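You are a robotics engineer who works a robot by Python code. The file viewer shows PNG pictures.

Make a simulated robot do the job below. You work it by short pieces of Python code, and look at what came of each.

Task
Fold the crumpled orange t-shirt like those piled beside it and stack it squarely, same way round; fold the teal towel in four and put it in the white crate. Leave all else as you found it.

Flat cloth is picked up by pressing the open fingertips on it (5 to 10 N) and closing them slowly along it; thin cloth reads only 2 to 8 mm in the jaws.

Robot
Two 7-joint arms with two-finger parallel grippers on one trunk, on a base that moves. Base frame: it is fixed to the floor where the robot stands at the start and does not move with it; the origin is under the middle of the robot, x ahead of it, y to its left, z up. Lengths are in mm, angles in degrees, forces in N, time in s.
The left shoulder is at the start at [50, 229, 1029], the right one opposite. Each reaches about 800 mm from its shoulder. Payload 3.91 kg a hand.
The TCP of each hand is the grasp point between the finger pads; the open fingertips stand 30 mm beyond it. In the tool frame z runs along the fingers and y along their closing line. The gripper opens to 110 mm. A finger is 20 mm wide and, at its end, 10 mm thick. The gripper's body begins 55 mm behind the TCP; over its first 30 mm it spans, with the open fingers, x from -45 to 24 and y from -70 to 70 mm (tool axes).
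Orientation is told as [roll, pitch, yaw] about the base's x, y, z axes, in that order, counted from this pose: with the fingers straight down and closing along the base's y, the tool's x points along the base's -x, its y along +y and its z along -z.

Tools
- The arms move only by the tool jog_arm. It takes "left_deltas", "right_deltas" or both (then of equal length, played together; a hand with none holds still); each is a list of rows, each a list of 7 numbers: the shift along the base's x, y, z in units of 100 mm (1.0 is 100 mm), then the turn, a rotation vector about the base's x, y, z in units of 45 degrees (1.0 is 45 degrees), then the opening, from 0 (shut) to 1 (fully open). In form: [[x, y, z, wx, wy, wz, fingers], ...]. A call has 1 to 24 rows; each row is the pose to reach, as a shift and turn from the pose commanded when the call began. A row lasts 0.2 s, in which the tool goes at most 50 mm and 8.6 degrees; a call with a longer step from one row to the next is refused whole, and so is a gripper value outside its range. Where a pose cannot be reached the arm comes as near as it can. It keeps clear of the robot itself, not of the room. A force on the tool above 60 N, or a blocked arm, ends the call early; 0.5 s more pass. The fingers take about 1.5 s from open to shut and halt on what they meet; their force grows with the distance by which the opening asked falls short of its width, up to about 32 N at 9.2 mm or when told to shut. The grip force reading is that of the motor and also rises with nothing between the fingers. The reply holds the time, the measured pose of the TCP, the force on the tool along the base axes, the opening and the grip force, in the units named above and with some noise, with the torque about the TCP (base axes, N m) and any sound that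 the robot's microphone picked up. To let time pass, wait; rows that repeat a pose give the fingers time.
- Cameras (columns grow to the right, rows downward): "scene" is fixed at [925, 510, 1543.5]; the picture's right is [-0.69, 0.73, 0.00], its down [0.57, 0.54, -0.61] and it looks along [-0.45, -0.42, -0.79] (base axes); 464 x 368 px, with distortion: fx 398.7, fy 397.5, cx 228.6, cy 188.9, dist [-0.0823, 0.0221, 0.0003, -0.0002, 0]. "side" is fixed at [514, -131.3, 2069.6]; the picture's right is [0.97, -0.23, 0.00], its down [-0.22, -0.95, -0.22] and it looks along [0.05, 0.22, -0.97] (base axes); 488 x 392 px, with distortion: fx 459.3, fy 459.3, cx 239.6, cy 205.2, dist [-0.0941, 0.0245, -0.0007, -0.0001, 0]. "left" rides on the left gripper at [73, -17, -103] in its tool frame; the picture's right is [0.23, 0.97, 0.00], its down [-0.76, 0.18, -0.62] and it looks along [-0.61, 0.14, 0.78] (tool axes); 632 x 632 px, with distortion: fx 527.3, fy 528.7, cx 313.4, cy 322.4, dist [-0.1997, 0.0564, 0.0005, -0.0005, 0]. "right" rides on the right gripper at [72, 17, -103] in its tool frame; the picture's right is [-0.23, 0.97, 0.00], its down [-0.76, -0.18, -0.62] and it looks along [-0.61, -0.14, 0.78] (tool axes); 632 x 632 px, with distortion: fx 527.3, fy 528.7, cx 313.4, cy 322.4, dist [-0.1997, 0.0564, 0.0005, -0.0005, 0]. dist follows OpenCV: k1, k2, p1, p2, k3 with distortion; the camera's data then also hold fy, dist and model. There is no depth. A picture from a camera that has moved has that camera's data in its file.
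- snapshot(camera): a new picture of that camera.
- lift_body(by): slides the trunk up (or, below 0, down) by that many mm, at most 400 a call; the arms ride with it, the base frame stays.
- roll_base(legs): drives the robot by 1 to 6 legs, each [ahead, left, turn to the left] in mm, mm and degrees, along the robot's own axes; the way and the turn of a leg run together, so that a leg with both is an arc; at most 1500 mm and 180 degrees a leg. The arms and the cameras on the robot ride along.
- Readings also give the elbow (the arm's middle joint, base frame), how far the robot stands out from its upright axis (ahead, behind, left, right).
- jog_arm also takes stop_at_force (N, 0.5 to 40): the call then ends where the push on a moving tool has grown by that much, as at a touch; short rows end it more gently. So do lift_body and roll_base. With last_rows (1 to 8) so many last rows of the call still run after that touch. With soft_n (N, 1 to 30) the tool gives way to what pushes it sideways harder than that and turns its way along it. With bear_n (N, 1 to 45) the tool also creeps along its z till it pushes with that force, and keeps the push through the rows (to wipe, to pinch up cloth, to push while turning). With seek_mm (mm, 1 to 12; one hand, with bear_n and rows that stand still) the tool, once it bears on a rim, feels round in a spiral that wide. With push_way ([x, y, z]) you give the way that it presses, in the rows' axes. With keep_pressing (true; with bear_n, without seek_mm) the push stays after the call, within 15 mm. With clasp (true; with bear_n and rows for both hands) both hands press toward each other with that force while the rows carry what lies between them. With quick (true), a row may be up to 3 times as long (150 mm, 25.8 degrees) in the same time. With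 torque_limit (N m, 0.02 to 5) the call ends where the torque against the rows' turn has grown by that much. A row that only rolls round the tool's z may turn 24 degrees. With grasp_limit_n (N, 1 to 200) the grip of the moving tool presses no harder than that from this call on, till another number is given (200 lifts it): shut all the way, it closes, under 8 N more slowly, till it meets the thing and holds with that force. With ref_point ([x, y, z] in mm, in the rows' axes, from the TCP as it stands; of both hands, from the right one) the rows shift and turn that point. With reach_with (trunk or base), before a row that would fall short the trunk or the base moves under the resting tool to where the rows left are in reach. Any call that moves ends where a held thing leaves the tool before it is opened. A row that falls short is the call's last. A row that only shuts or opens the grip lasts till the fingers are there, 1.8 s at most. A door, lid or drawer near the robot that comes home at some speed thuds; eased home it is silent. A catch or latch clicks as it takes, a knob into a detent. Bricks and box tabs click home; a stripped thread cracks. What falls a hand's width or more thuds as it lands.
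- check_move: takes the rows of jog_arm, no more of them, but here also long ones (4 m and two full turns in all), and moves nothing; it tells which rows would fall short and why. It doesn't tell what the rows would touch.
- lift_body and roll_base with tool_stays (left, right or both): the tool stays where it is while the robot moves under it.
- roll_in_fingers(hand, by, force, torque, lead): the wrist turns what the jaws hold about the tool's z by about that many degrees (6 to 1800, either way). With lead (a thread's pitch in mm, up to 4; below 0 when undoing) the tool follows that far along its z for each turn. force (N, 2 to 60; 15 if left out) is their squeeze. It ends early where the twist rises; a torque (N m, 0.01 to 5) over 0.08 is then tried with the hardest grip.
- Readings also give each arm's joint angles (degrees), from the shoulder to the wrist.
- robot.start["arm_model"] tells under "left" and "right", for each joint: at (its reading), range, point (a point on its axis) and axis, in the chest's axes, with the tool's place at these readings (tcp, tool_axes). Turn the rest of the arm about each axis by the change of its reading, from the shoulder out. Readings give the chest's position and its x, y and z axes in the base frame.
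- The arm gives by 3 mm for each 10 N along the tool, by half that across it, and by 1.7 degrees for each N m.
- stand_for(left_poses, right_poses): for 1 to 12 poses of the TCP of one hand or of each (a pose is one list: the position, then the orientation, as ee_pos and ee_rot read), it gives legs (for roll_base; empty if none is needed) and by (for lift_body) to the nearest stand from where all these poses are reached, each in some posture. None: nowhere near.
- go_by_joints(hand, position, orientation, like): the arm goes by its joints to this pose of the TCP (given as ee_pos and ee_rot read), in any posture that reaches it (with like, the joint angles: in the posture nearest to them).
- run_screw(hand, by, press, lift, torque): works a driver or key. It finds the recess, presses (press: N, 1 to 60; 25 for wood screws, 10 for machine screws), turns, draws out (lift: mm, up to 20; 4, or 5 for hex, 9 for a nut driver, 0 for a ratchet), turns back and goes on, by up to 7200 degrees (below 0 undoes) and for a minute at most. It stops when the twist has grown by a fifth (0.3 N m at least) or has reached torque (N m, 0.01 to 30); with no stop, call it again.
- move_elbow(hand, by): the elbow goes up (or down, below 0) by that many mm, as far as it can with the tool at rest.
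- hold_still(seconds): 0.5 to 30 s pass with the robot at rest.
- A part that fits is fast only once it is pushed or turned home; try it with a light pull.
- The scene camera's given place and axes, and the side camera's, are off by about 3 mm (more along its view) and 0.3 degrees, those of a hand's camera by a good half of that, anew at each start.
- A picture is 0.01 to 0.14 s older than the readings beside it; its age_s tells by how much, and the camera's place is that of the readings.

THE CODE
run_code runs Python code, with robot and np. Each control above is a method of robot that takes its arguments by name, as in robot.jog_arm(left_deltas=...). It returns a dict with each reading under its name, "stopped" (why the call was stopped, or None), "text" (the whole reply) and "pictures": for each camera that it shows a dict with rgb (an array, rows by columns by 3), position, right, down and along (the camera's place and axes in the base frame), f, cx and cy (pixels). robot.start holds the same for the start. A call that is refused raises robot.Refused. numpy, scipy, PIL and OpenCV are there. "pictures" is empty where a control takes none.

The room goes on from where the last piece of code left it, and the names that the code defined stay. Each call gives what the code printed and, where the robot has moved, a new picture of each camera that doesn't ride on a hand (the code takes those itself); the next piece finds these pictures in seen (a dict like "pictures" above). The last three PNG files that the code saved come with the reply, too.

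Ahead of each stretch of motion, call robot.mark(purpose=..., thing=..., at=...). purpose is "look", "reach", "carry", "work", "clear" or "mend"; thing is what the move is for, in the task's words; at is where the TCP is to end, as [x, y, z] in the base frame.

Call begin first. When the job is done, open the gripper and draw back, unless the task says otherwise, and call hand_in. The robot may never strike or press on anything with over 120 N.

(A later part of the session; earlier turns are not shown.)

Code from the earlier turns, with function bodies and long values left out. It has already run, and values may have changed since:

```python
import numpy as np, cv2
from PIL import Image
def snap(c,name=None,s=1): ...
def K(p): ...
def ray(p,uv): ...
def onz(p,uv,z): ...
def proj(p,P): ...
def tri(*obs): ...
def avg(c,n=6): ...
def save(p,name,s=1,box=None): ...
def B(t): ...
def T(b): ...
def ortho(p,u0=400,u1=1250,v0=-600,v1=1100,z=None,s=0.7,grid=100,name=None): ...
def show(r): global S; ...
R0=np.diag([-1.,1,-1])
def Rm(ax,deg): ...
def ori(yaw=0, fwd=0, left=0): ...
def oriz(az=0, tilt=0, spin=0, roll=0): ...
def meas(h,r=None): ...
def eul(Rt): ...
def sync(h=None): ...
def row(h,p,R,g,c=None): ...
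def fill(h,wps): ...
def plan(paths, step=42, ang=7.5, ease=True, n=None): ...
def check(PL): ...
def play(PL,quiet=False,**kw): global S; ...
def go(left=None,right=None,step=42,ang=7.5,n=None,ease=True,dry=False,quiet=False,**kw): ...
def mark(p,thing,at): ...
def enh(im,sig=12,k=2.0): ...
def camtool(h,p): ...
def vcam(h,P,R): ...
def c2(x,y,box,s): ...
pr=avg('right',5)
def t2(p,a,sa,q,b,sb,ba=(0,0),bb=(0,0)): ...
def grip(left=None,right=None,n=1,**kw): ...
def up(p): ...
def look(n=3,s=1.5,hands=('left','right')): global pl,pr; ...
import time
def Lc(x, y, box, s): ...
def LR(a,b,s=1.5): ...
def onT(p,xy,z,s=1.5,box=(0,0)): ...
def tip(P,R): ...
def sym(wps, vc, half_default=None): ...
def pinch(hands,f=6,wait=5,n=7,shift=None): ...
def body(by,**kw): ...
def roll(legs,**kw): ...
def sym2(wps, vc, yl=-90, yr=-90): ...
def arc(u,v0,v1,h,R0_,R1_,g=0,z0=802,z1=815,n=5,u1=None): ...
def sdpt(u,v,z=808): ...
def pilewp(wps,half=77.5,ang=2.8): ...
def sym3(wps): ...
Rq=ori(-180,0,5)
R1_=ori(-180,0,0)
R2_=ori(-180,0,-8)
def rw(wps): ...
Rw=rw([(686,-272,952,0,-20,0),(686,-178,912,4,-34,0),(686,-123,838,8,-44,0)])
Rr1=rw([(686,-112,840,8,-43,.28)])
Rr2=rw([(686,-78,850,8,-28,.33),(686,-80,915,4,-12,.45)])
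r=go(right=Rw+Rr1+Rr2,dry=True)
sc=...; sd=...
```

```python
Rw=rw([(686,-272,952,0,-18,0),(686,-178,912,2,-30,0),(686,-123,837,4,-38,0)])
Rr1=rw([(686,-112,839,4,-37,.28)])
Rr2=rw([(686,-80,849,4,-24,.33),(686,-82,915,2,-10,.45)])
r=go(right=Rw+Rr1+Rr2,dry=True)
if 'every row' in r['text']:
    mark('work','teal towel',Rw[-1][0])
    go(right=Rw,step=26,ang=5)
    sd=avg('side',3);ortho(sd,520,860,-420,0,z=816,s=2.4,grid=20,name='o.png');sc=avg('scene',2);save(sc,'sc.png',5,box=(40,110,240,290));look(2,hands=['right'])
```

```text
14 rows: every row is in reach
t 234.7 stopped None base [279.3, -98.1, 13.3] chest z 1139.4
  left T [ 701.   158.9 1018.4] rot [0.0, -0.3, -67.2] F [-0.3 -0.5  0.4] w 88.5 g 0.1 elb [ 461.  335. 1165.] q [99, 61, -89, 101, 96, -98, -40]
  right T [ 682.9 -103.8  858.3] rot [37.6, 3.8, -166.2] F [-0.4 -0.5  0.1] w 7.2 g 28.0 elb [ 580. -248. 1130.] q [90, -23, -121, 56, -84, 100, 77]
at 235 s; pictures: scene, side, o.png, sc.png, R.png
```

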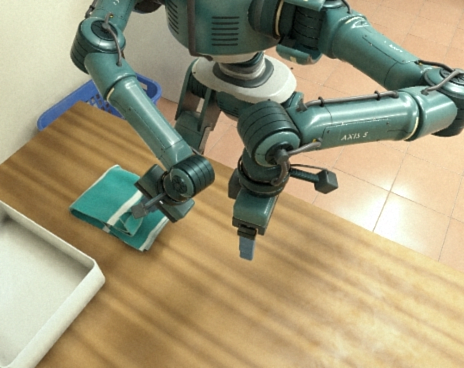

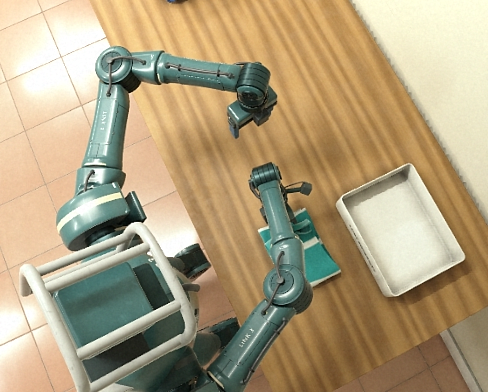

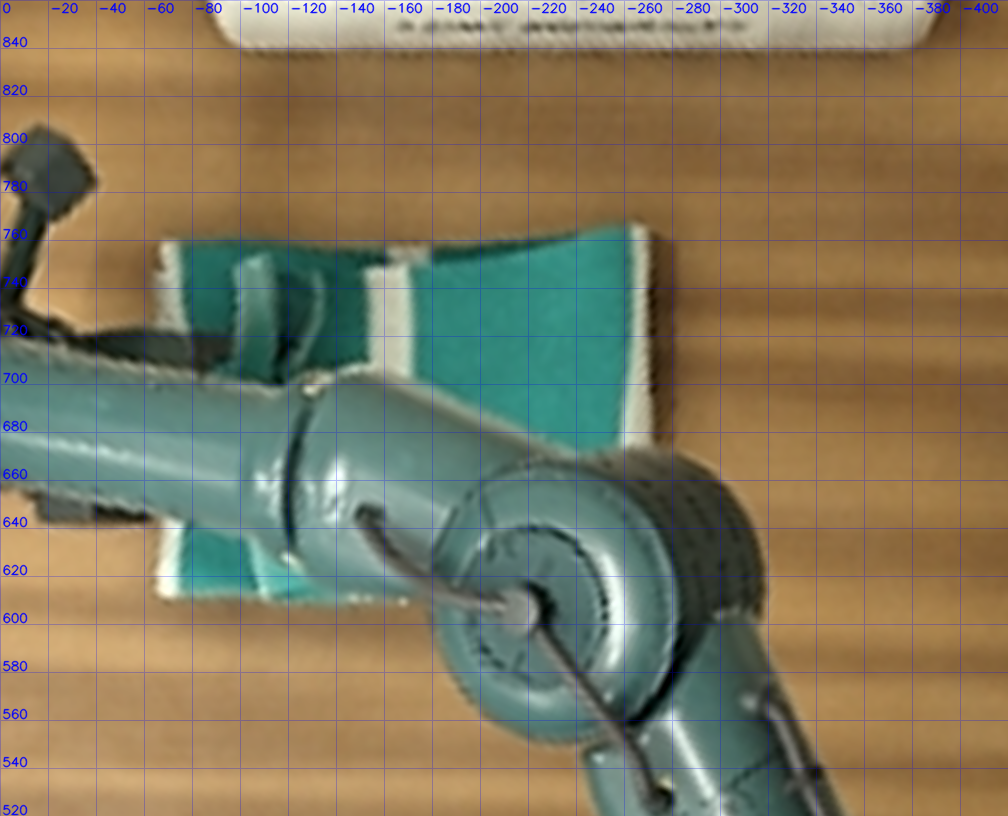

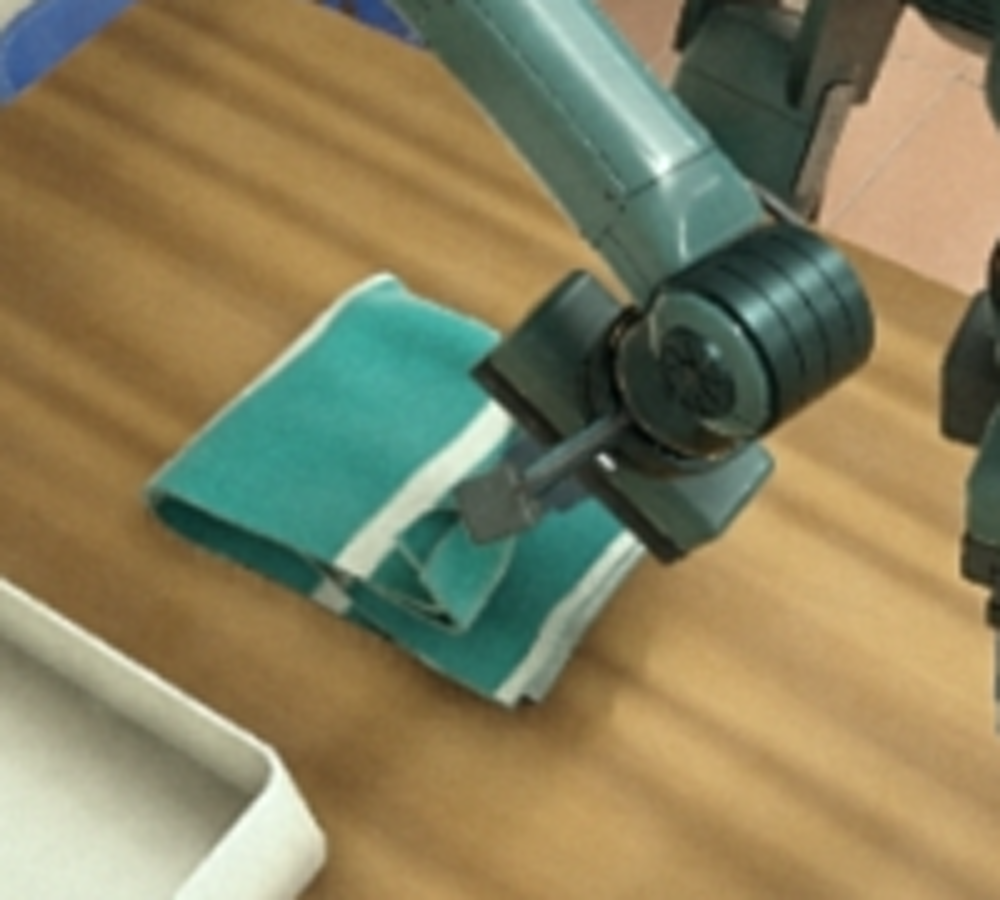

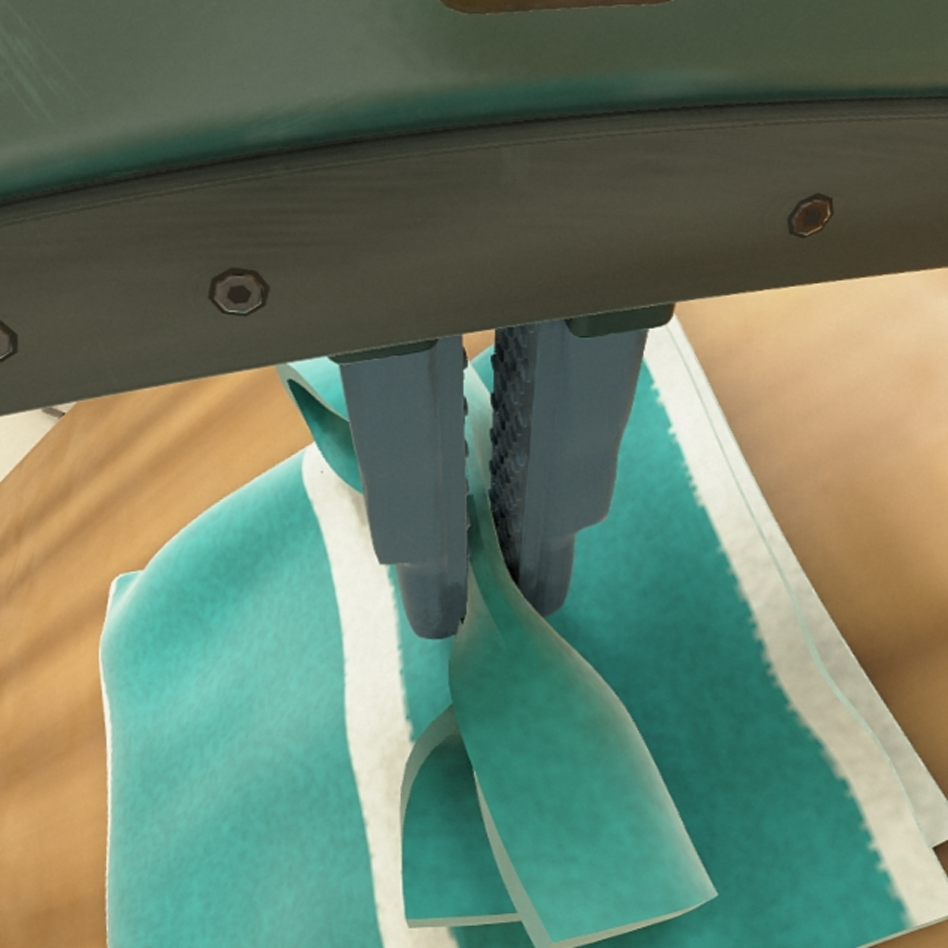

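```python
Rr3=rw([(688,-250,895,0,6,.6)])
mark('clear','teal towel',Rr2[-1][0])
go(right=Rr1,n=3,ease=False,quiet=True)
mark('reach','folded teal towel',Rr3[-1][0])
go(right=Rr2+Rr3,step=30)
sd=avg('side',3);ortho(sd,520,860,-420,0,z=816,s=2.4,grid=20,name='o.png');sc=avg('scene',2);save(sc,'sc.png',5,box=(40,110,240,290));look(2,hands=['right'])
```

```text
t 238.8 stopped None base [279.3, -98.1, 13.3] chest z 1141.9
  left T [ 701.   159.2 1018. ] rot [0.0, -0.3, -67.2] F [-0.2 -0.5  0.4] w 88.5 g 0.0 elb [ 461.  335. 1167.] q [98, 61, -89, 101, 96, -97, -40]
  right T [ 686.8 -252.9  922.1] rot [-6.2, -0.3, -167.1] F [-0.  -0.2  0.2] w 65.4 g 0.1 elb [ 569. -546. 1152.] q [93, 35, -99, 105, -87, 76, 70]
at 239 s; pictures: scene, side, o.png, sc.png, R.png
```

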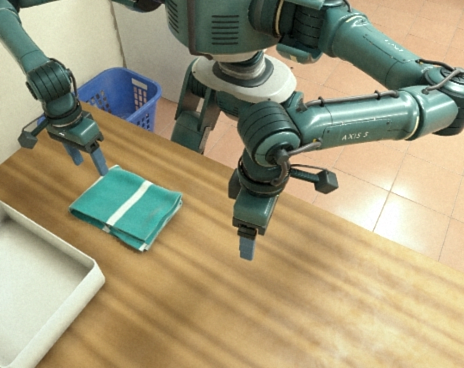

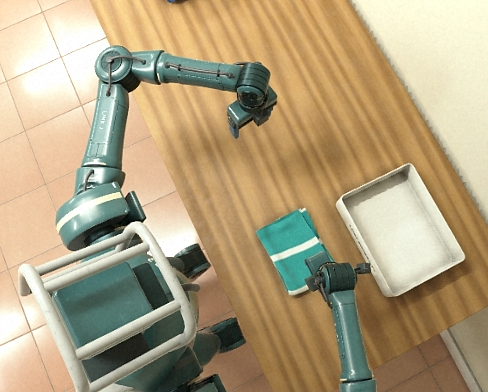

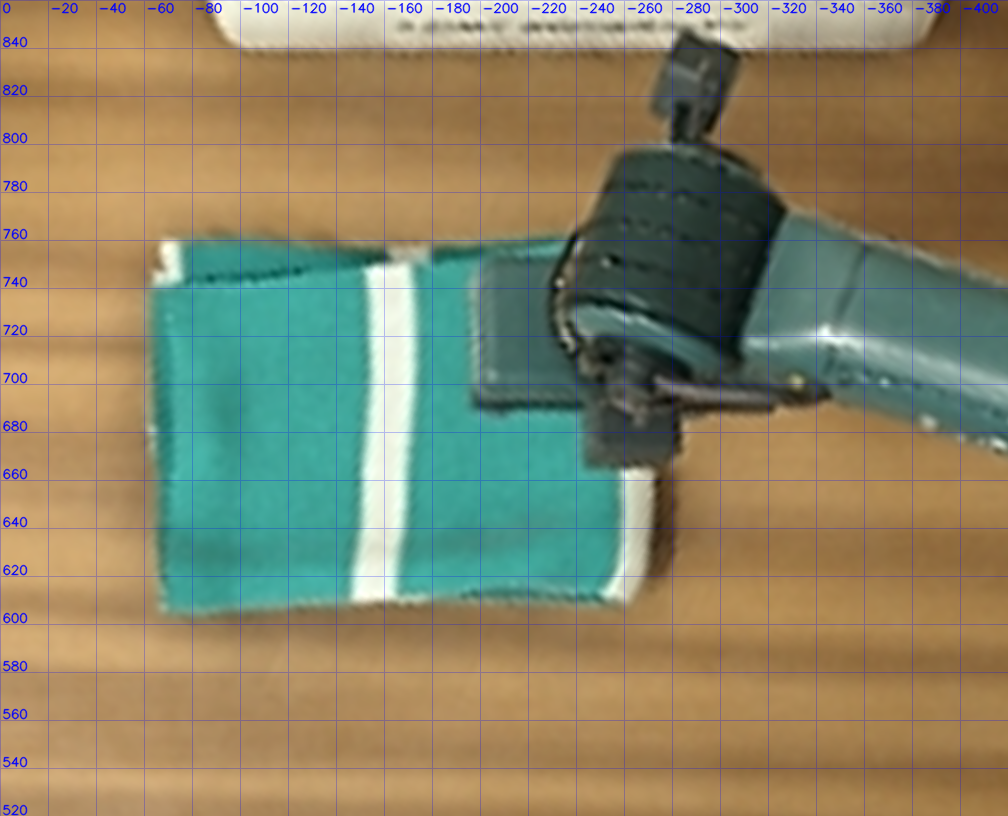

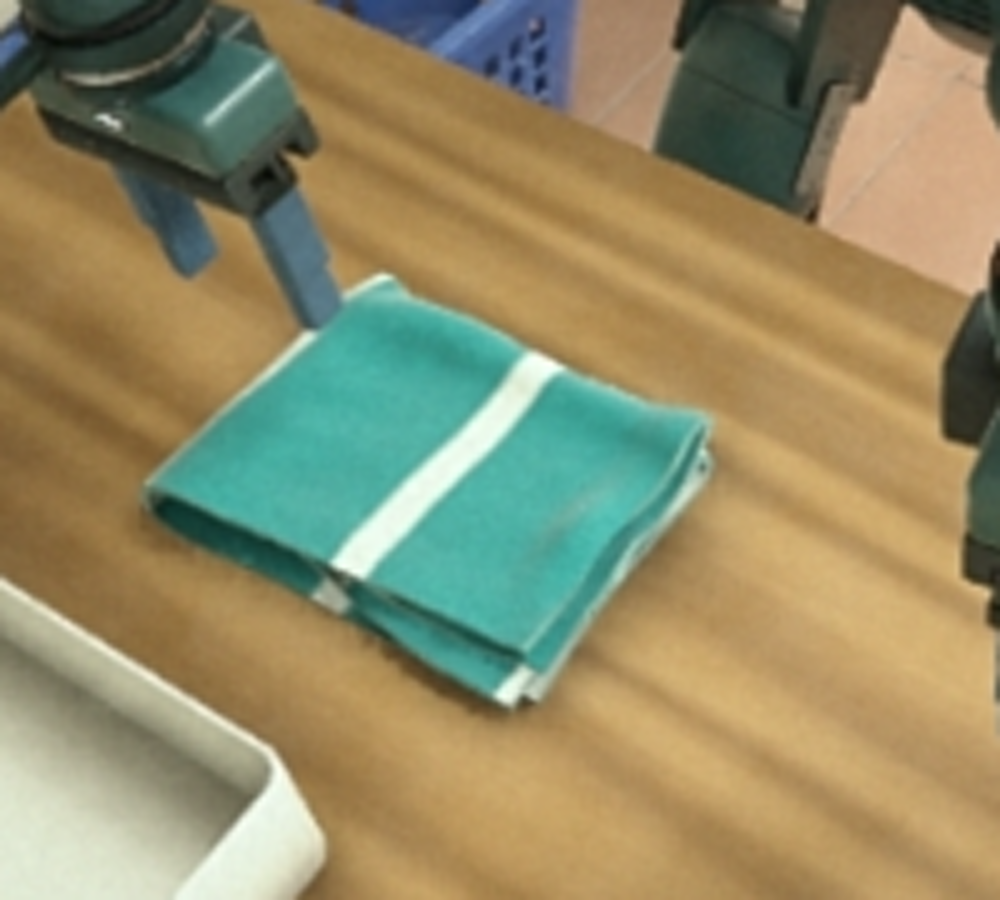

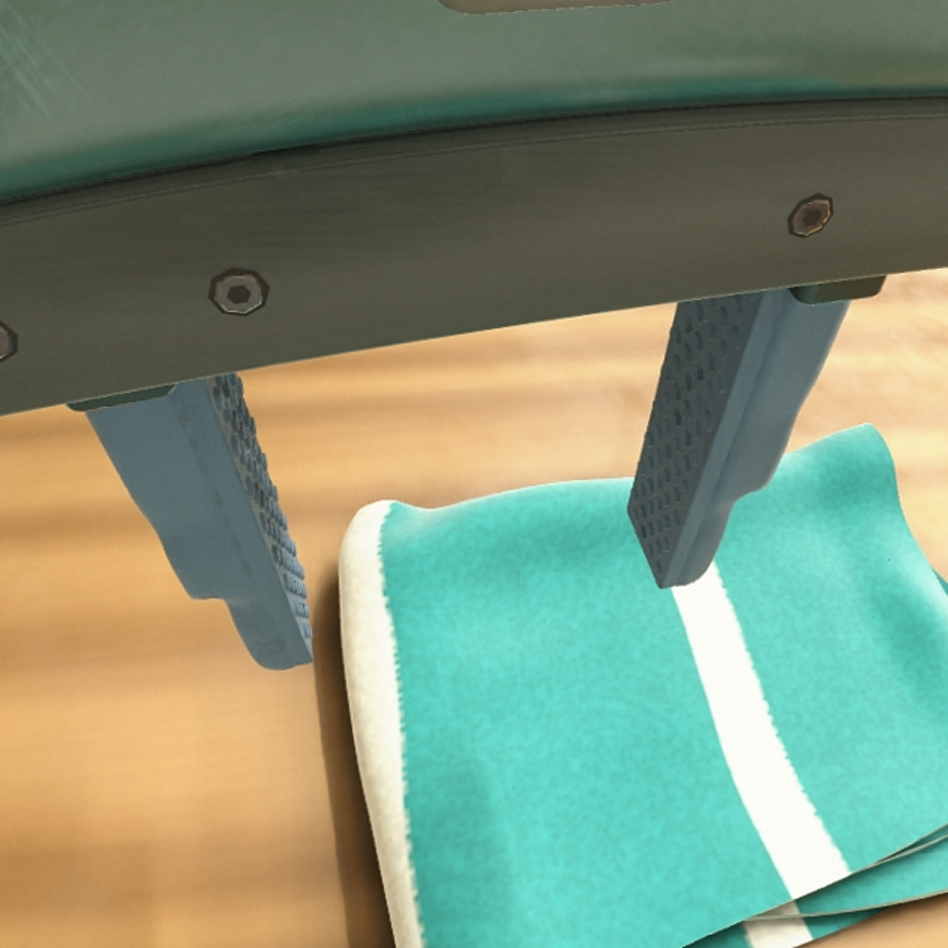

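```python
ortho(pr,590,790,-320,-120,z=813,s=4,grid=20,name='o.png')
def o3(fw,le): return Rm('x',le)@Rm('y',-fw)@Rm('z',-180)@R0
def rw3(wps): return [(tip([u,v,z],o3(fw,le)),o3(fw,le),g) for u,v,z,fw,le,g in wps]
P0=rw3([(690,-250,850,29,8,.57),(690,-250,821,29,8,.57)])
P1=rw3([(690,-215,900,29,4,0),(720,-175,1040,30,0,0),(850,-160,1078,32,0,0),(958,-150,1065,35,0,0)])
P2=rw3([(960,-138,990,33,0,0),(960,-200,957,30,2,0),(960,-260,902,29,4,0),(960,-294,843,29,5,0)])
go(right=P0+P1+P2,dry=True)
```

```text
25 rows: every row is in reach
at 239 s; pictures: scene, side, o.png
```

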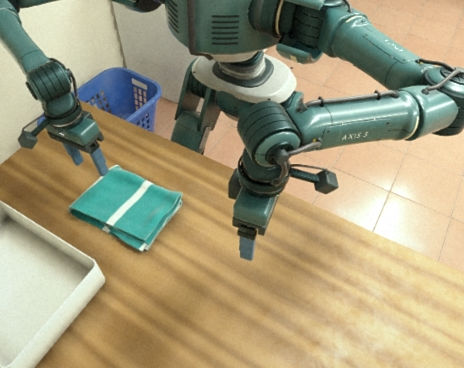

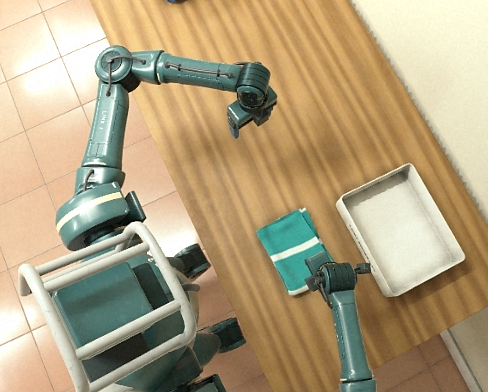

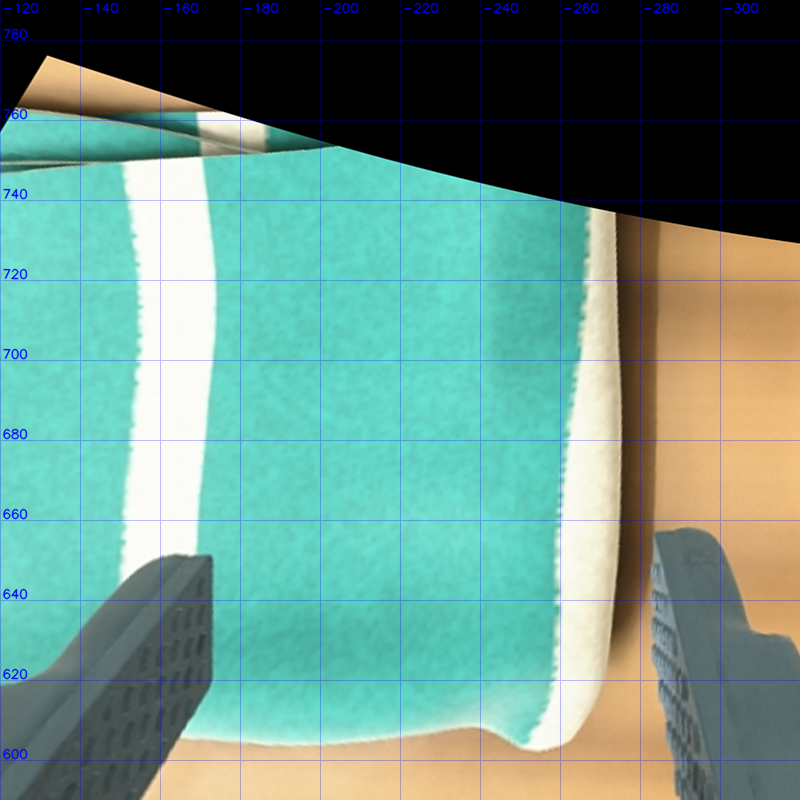

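```python
P0=rw3([(682,-251,850,29,8,.57),(685,-252,819,29,8,.57)])
mark('reach','folded teal towel',P0[-1][0])
go(right=P0,quiet=True)
pinch(['right'],f=7,wait=4,n=8,shift={'right':[0,18,0]})
look(2,hands=['right']);sc=avg('scene',2);save(sc,'sc.png',5,box=(40,110,240,290))
```

```text
t 243.4 stopped None base [279.3, -98.1, 13.3] chest z 1140.4
  left T [ 700.6  158.8 1018.2] rot [0.0, -0.3, -67.2] F [-0.3 -0.5  0.5] w 88.5 g 0.1 elb [ 461.  335. 1166.] q [98, 61, -89, 101, 96, -98, -40]
  right T [ 674.2 -236.8  838.3] rot [-9.5, 28.5, -171.6] F [-0.5 -3.1  7.9] w 14.8 g 29.7 elb [ 568. -544. 1102.] q [83, 35, -111, 121, -140, 67, 104]
at 243 s; pictures: scene, side, R.png, sc.png
```

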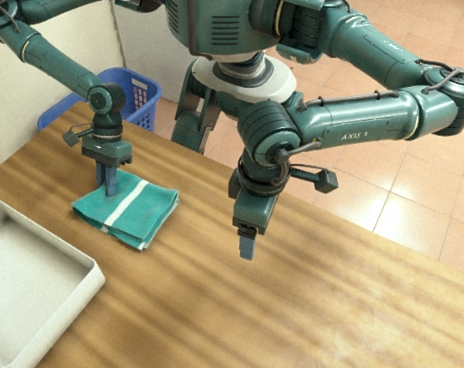

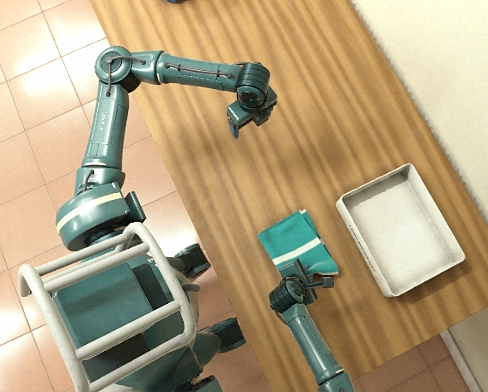

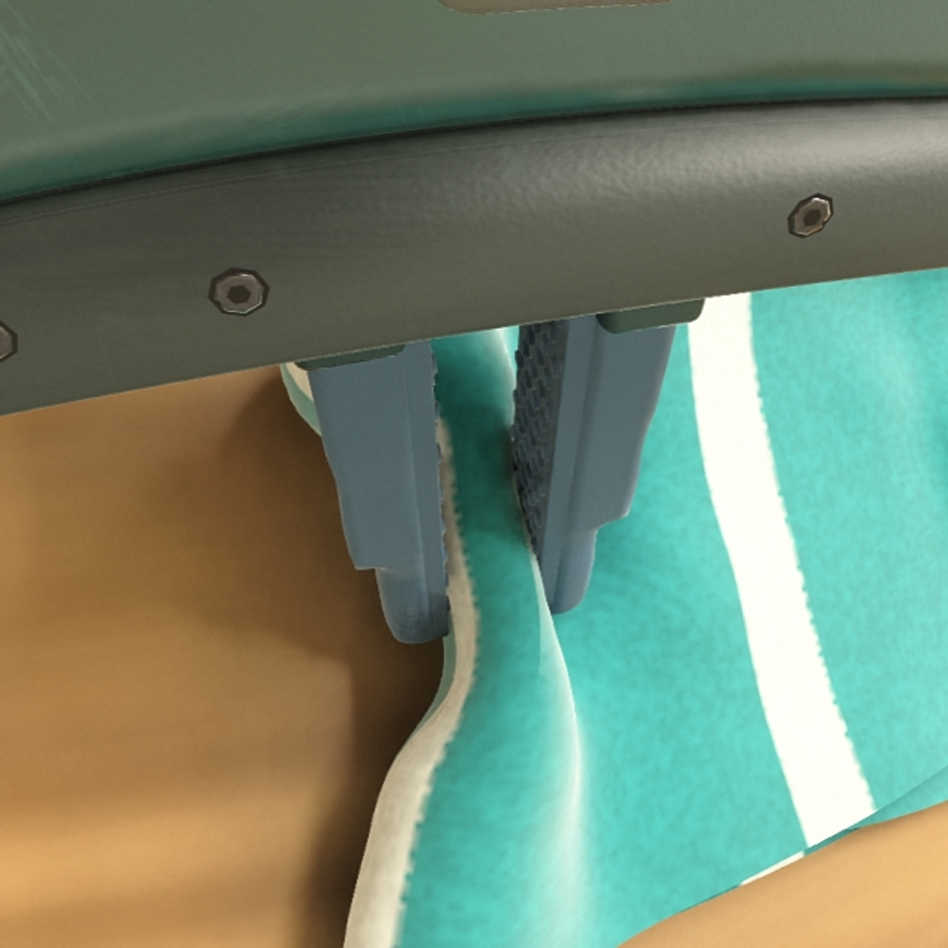

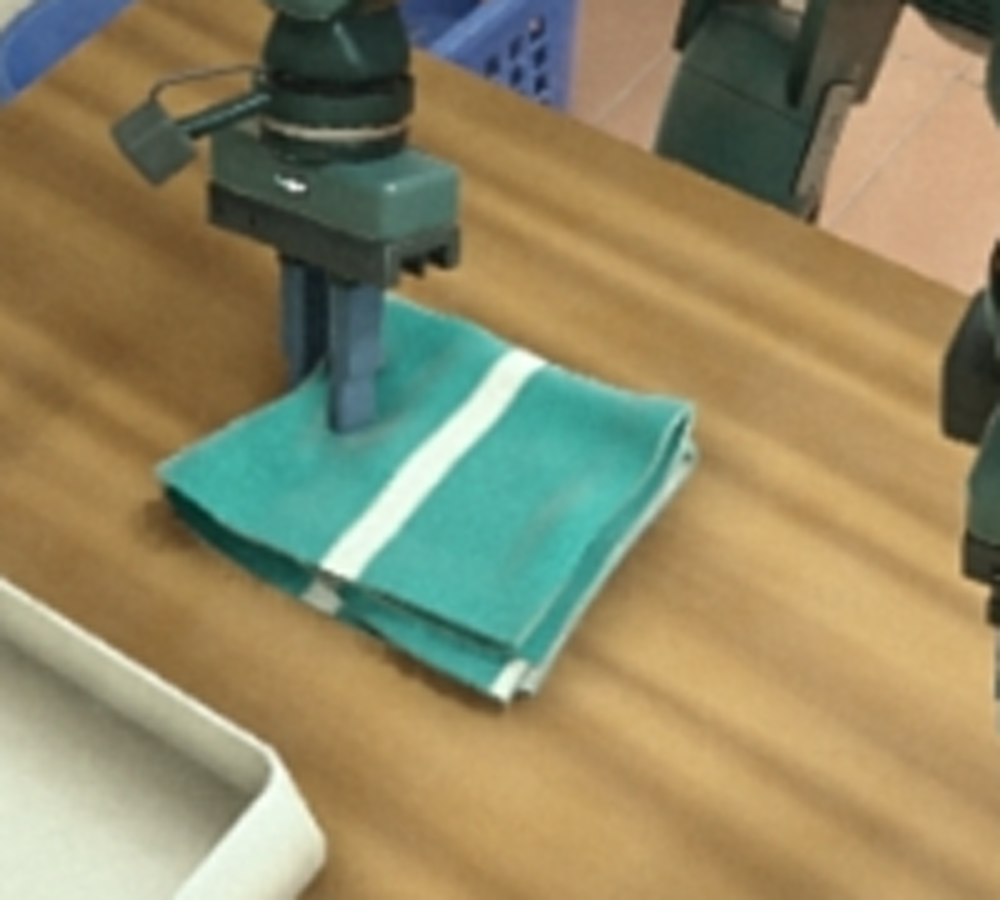

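```python
P1=rw3([(692,-215,900,29,4,0),(715,-180,1040,30,0,0),(850,-170,1085,32,0,0),(958,-165,1075,34,0,0)])
mark('carry','folded teal towel',P1[-1][0])
go(right=P1,step=32)
time.sleep(1)
look(2,hands=['right']);sc=avg('scene',2);save(sc,'sc.png',4,box=(0,100,240,368));sd=avg('side',2);save(sd,'sd.png',5,box=(300,130,488,320))
```

```text
t 247.3 stopped None base [279.3, -98.1, 13.3] chest z 1142.0
  left T [ 701.1  159.  1018. ] rot [0.0, -0.3, -67.2] F [-0.4 -0.4  0.5] w 88.5 g 0.2 elb [ 461.  335. 1167.] q [98, 61, -89, 101, 96, -97, -40]
  right T [ 940.1 -164.  1096.7] rot [0.2, 33.6, -167.3] F [-0.1 -0.4 -0.7] w 13.7 g 25.9 elb [ 604. -350. 1207.] q [102, -2, -91, 39, -104, 74, 44]
at 250 s; pictures: scene, side, R.png, sc.png, sd.png
```

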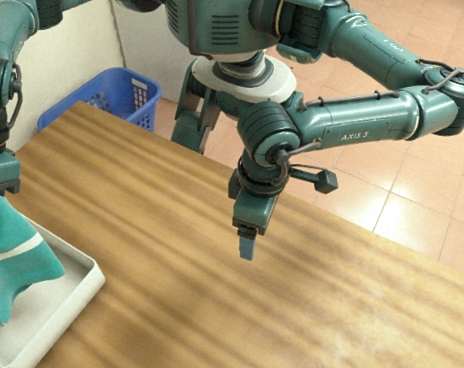

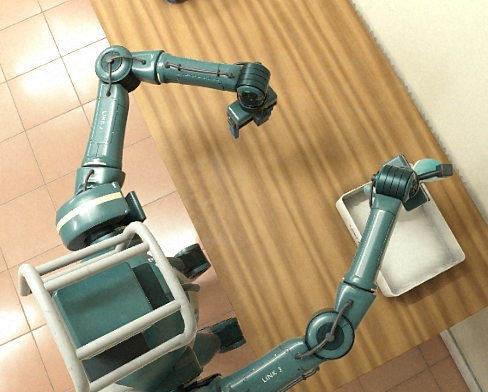

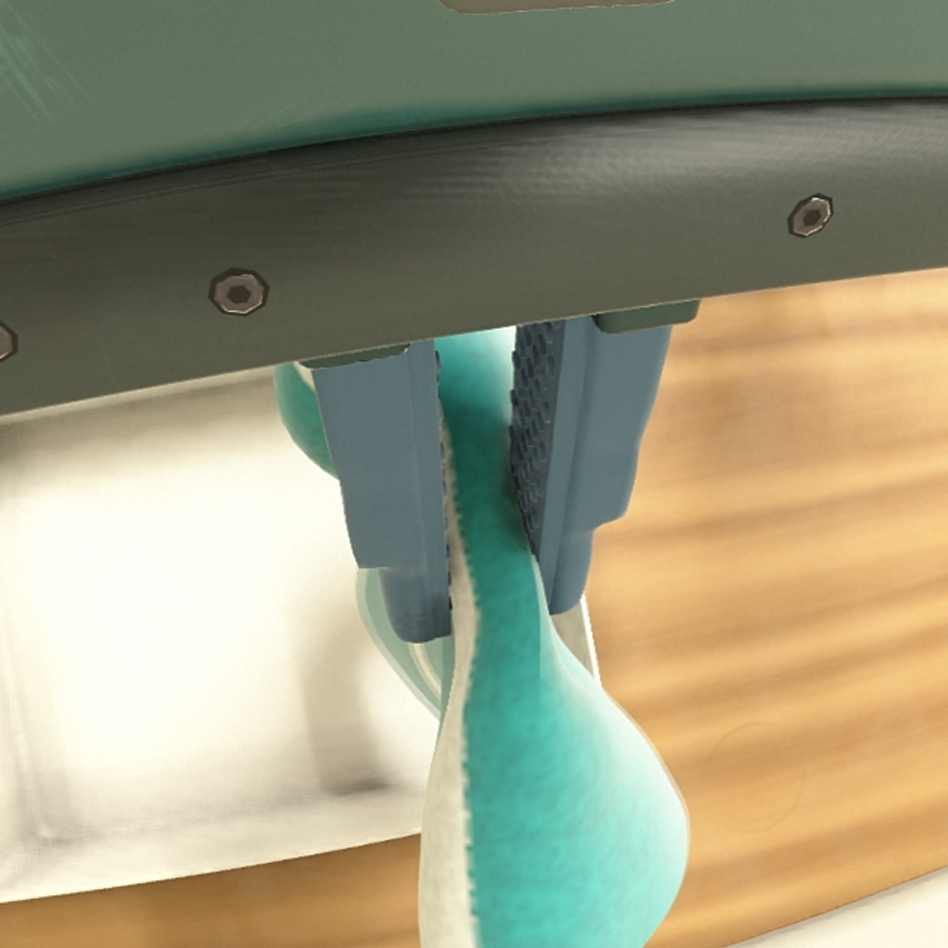

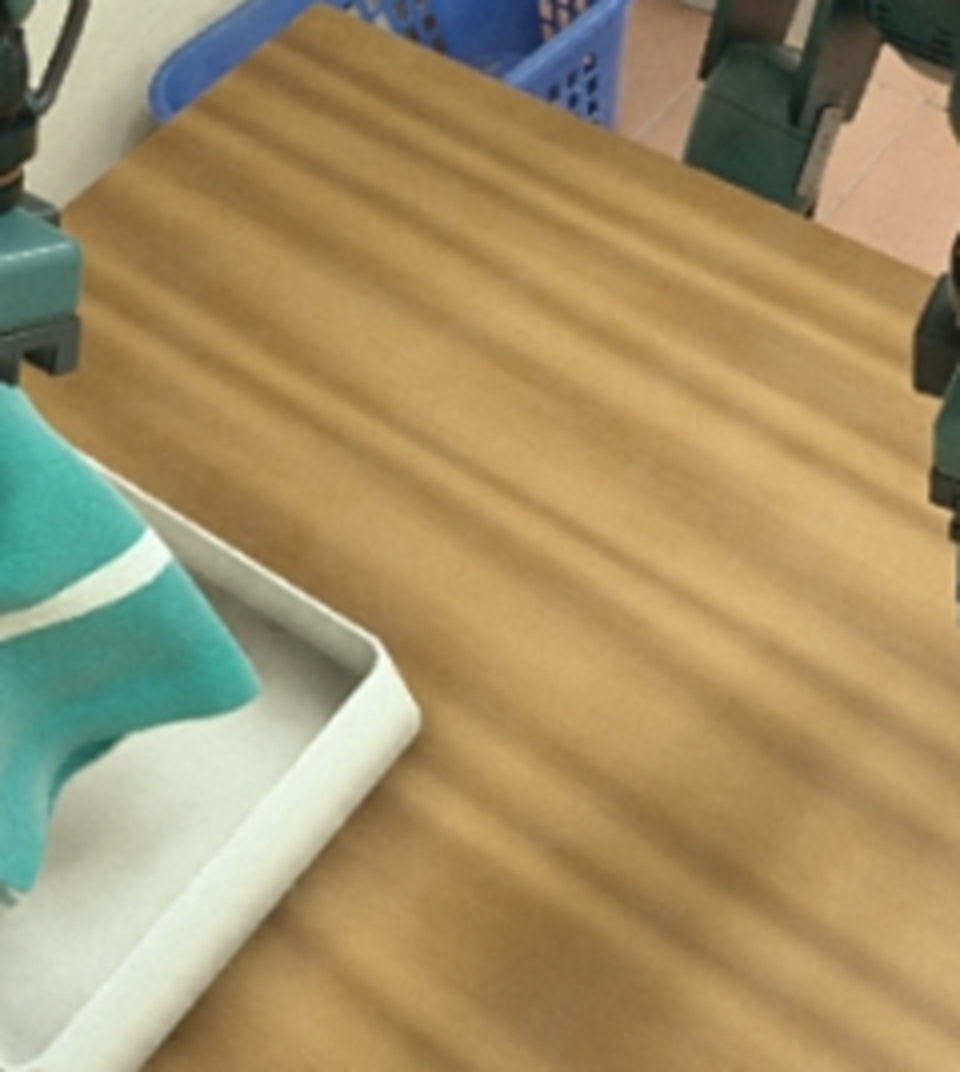

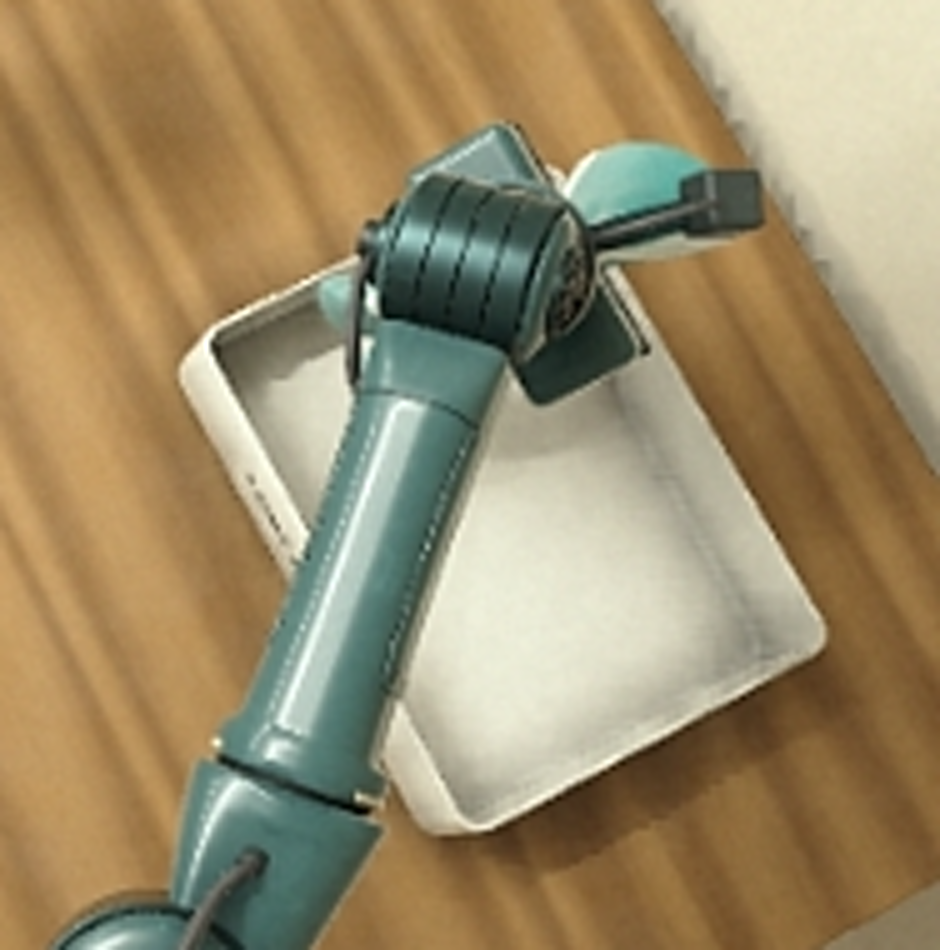

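```python
X,e=tri((sc,c2(258,690,(0,100),4)),(sd,c2(322,292,(300,130),5)));print(T(X).round(),e)
for z in (900,920,940):print(z,T(onz(sc,[c2(25,888,(0,100),4),c2(258,690,(0,100),4)],z)).round().tolist(),onT(pr,[(358,590),(688,840)],z).tolist())
```

```text
[ 900. -105.  921.] [0.7, 0.7]
900 [[1015.0, -139.0, 900.0], [896.0, -119.0, 900.0]] [[961.8, -193.2, 900.0], [1098.2, -76.8, 900.0]]
920 [[1015.0, -126.0, 920.0], [900.0, -107.0, 920.0]] [[960.7, -192.5, 920.0], [1088.6, -83.3, 920.0]]
940 [[1015.0, -112.0, 940.0], [904.0, -94.0, 940.0]] [[959.6, -191.7, 940.0], [1079.1, -89.8, 940.0]]
at 250 s; pictures: none, as the robot has not moved
```

```python
P2=rw3([(958,-172,1010,32,0,0),(958,-182,968,31,1,0),(958,-225,940,30,3,0),(958,-268,893,29,5,0),(958,-292,846,29,6,0)])
r=go(right=P2,dry=True)
if 'every row' in r['text']:
    mark('carry','folded teal towel',P2[-1][0])
    go(right=P2,step=24)
    look(2,hands=['right']);sc=avg('scene',2);save(sc,'sc.png',5,box=(0,170,160,368));sd=avg('side',2);save(sd,'sd.png',5,box=(300,130,488,320))
```

```text
8 rows: every row is in reach
t 252.9 stopped None base [279.3, -98.1, 13.3] chest z 1142.0
  left T [ 701.   159.1 1018. ] rot [0.0, -0.3, -67.2] F [-0.5 -0.8  0.5] w 88.5 g 0.1 elb [ 461.  335. 1167.] q [98, 61, -89, 101, 96, -97, -40]
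  right T [ 942.7 -293.8  868.9] rot [-6.5, 28.5, -170.6] F [ 0.2 -0.4  0.6] w 13.7 g 25.7 elb [ 599. -463. 1093.] q [81, 19, -94, 53, -108, 53, 43]
at 253 s; pictures: scene, side, R.png, sc.png, sd.png
```

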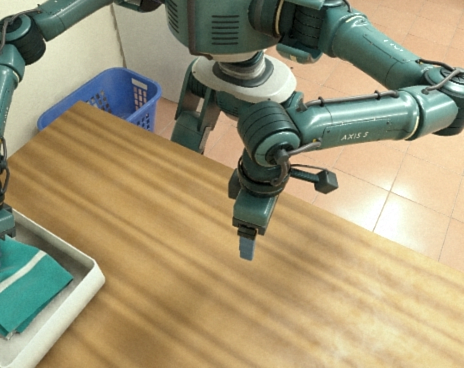

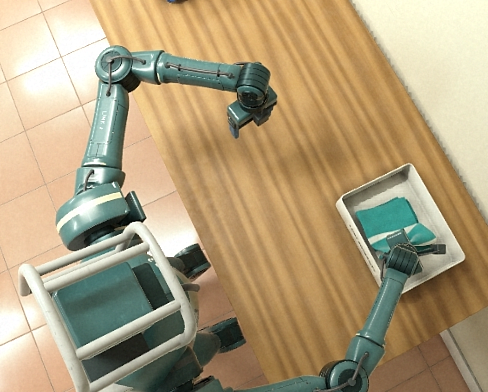

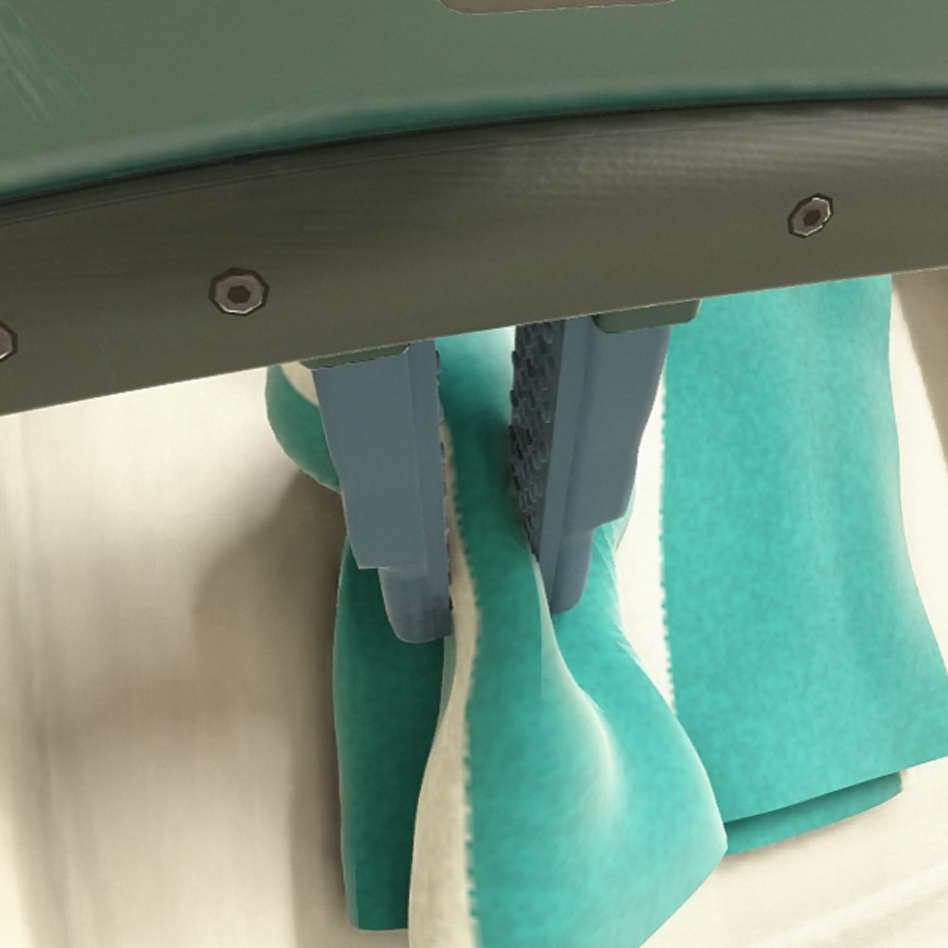

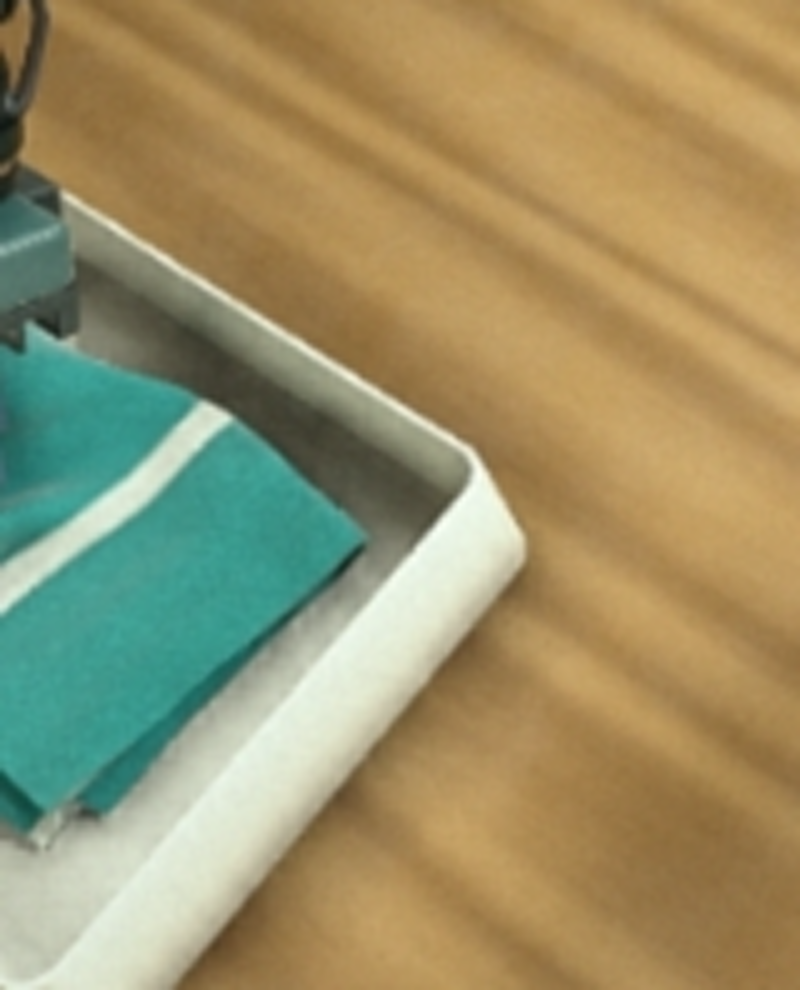

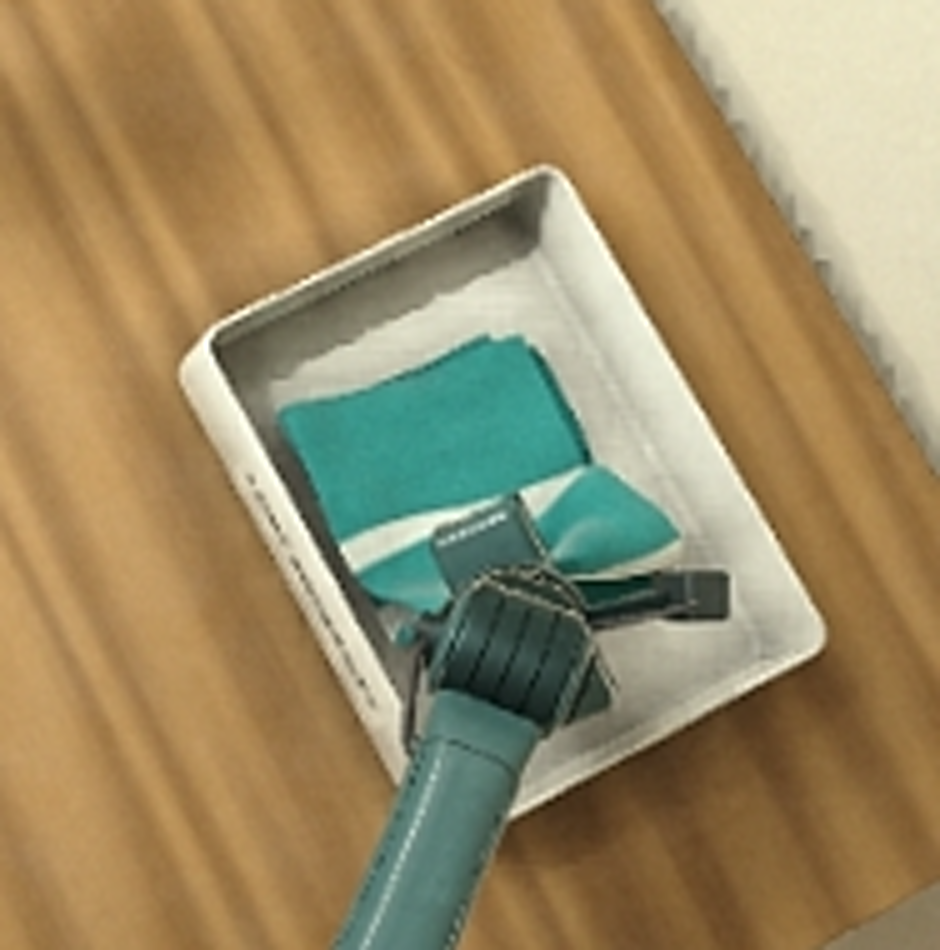

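```python
sd=avg('side',5)
a=ortho(sd,820,1120,-420,-60,z=818,s=2,grid=20);b=ortho(pr,820,1120,-420,-60,z=812,s=2,grid=20)
Image.fromarray(np.hstack([a,b])).save('o.png')
```

```text
at 253 s; pictures: o.png
```

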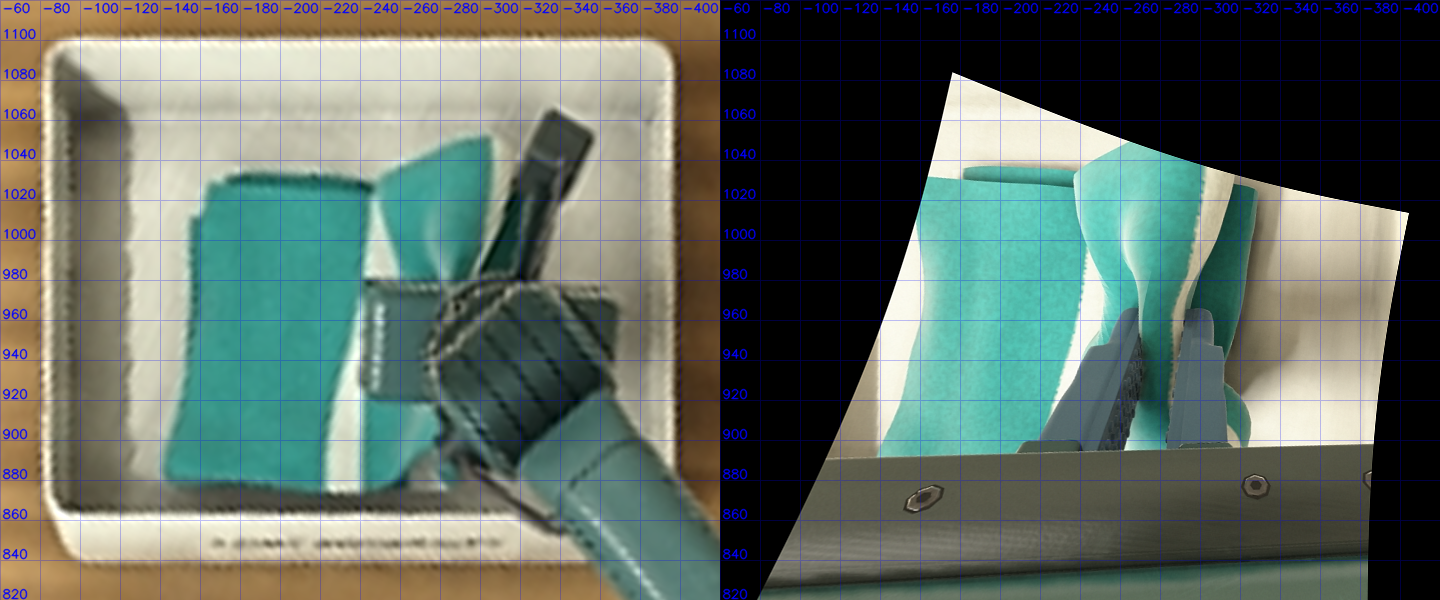

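```python
P3=rw3([(958,-307,858,29,10,0)])
P4=rw3([(958,-318,866,29,11,.36)])
P5=rw3([(957,-335,895,29,12,.45),(930,-345,975,27,8,.6),(720,-440,1040,5,0,1)])
r=go(right=P3+P4+P5,dry=True)
if 'every row' in r['text']:
    go(right=P3,n=2,ease=False,quiet=True)
    mark('clear','folded teal towel',P5[-1][0])
    go(right=P4,n=3,ease=False,quiet=True)
    go(right=P5[:2],step=30)
    look(2,hands=['right']);sc=avg('scene',2);save(sc,'sc.png',5,box=(0,170,160,368));sd=avg('side',2);save(sd,'sd.png',5,box=(300,130,488,320))
```

```text
12 rows: every row is in reach
t 256.8 stopped None base [279.3, -98.1, 13.3] chest z 1140.8
  left T [ 701.   158.9 1018. ] rot [0.0, -0.3, -67.2] F [-0.6 -0.7  0.4] w 88.5 g 0.0 elb [ 461.  335. 1166.] q [98, 61, -89, 101, 96, -98, -40]
  right T [ 915.3 -348.3  998.1] rot [-8.8, 26.6, -171.4] F [ 0.2 -0.4 -0.1] w 66.9 g 0.0 elb [ 576. -533. 1156.] q [93, 32, -91, 68, -98, 66, 41]
at 257 s; pictures: scene, side, R.png, sc.png, sd.png
```

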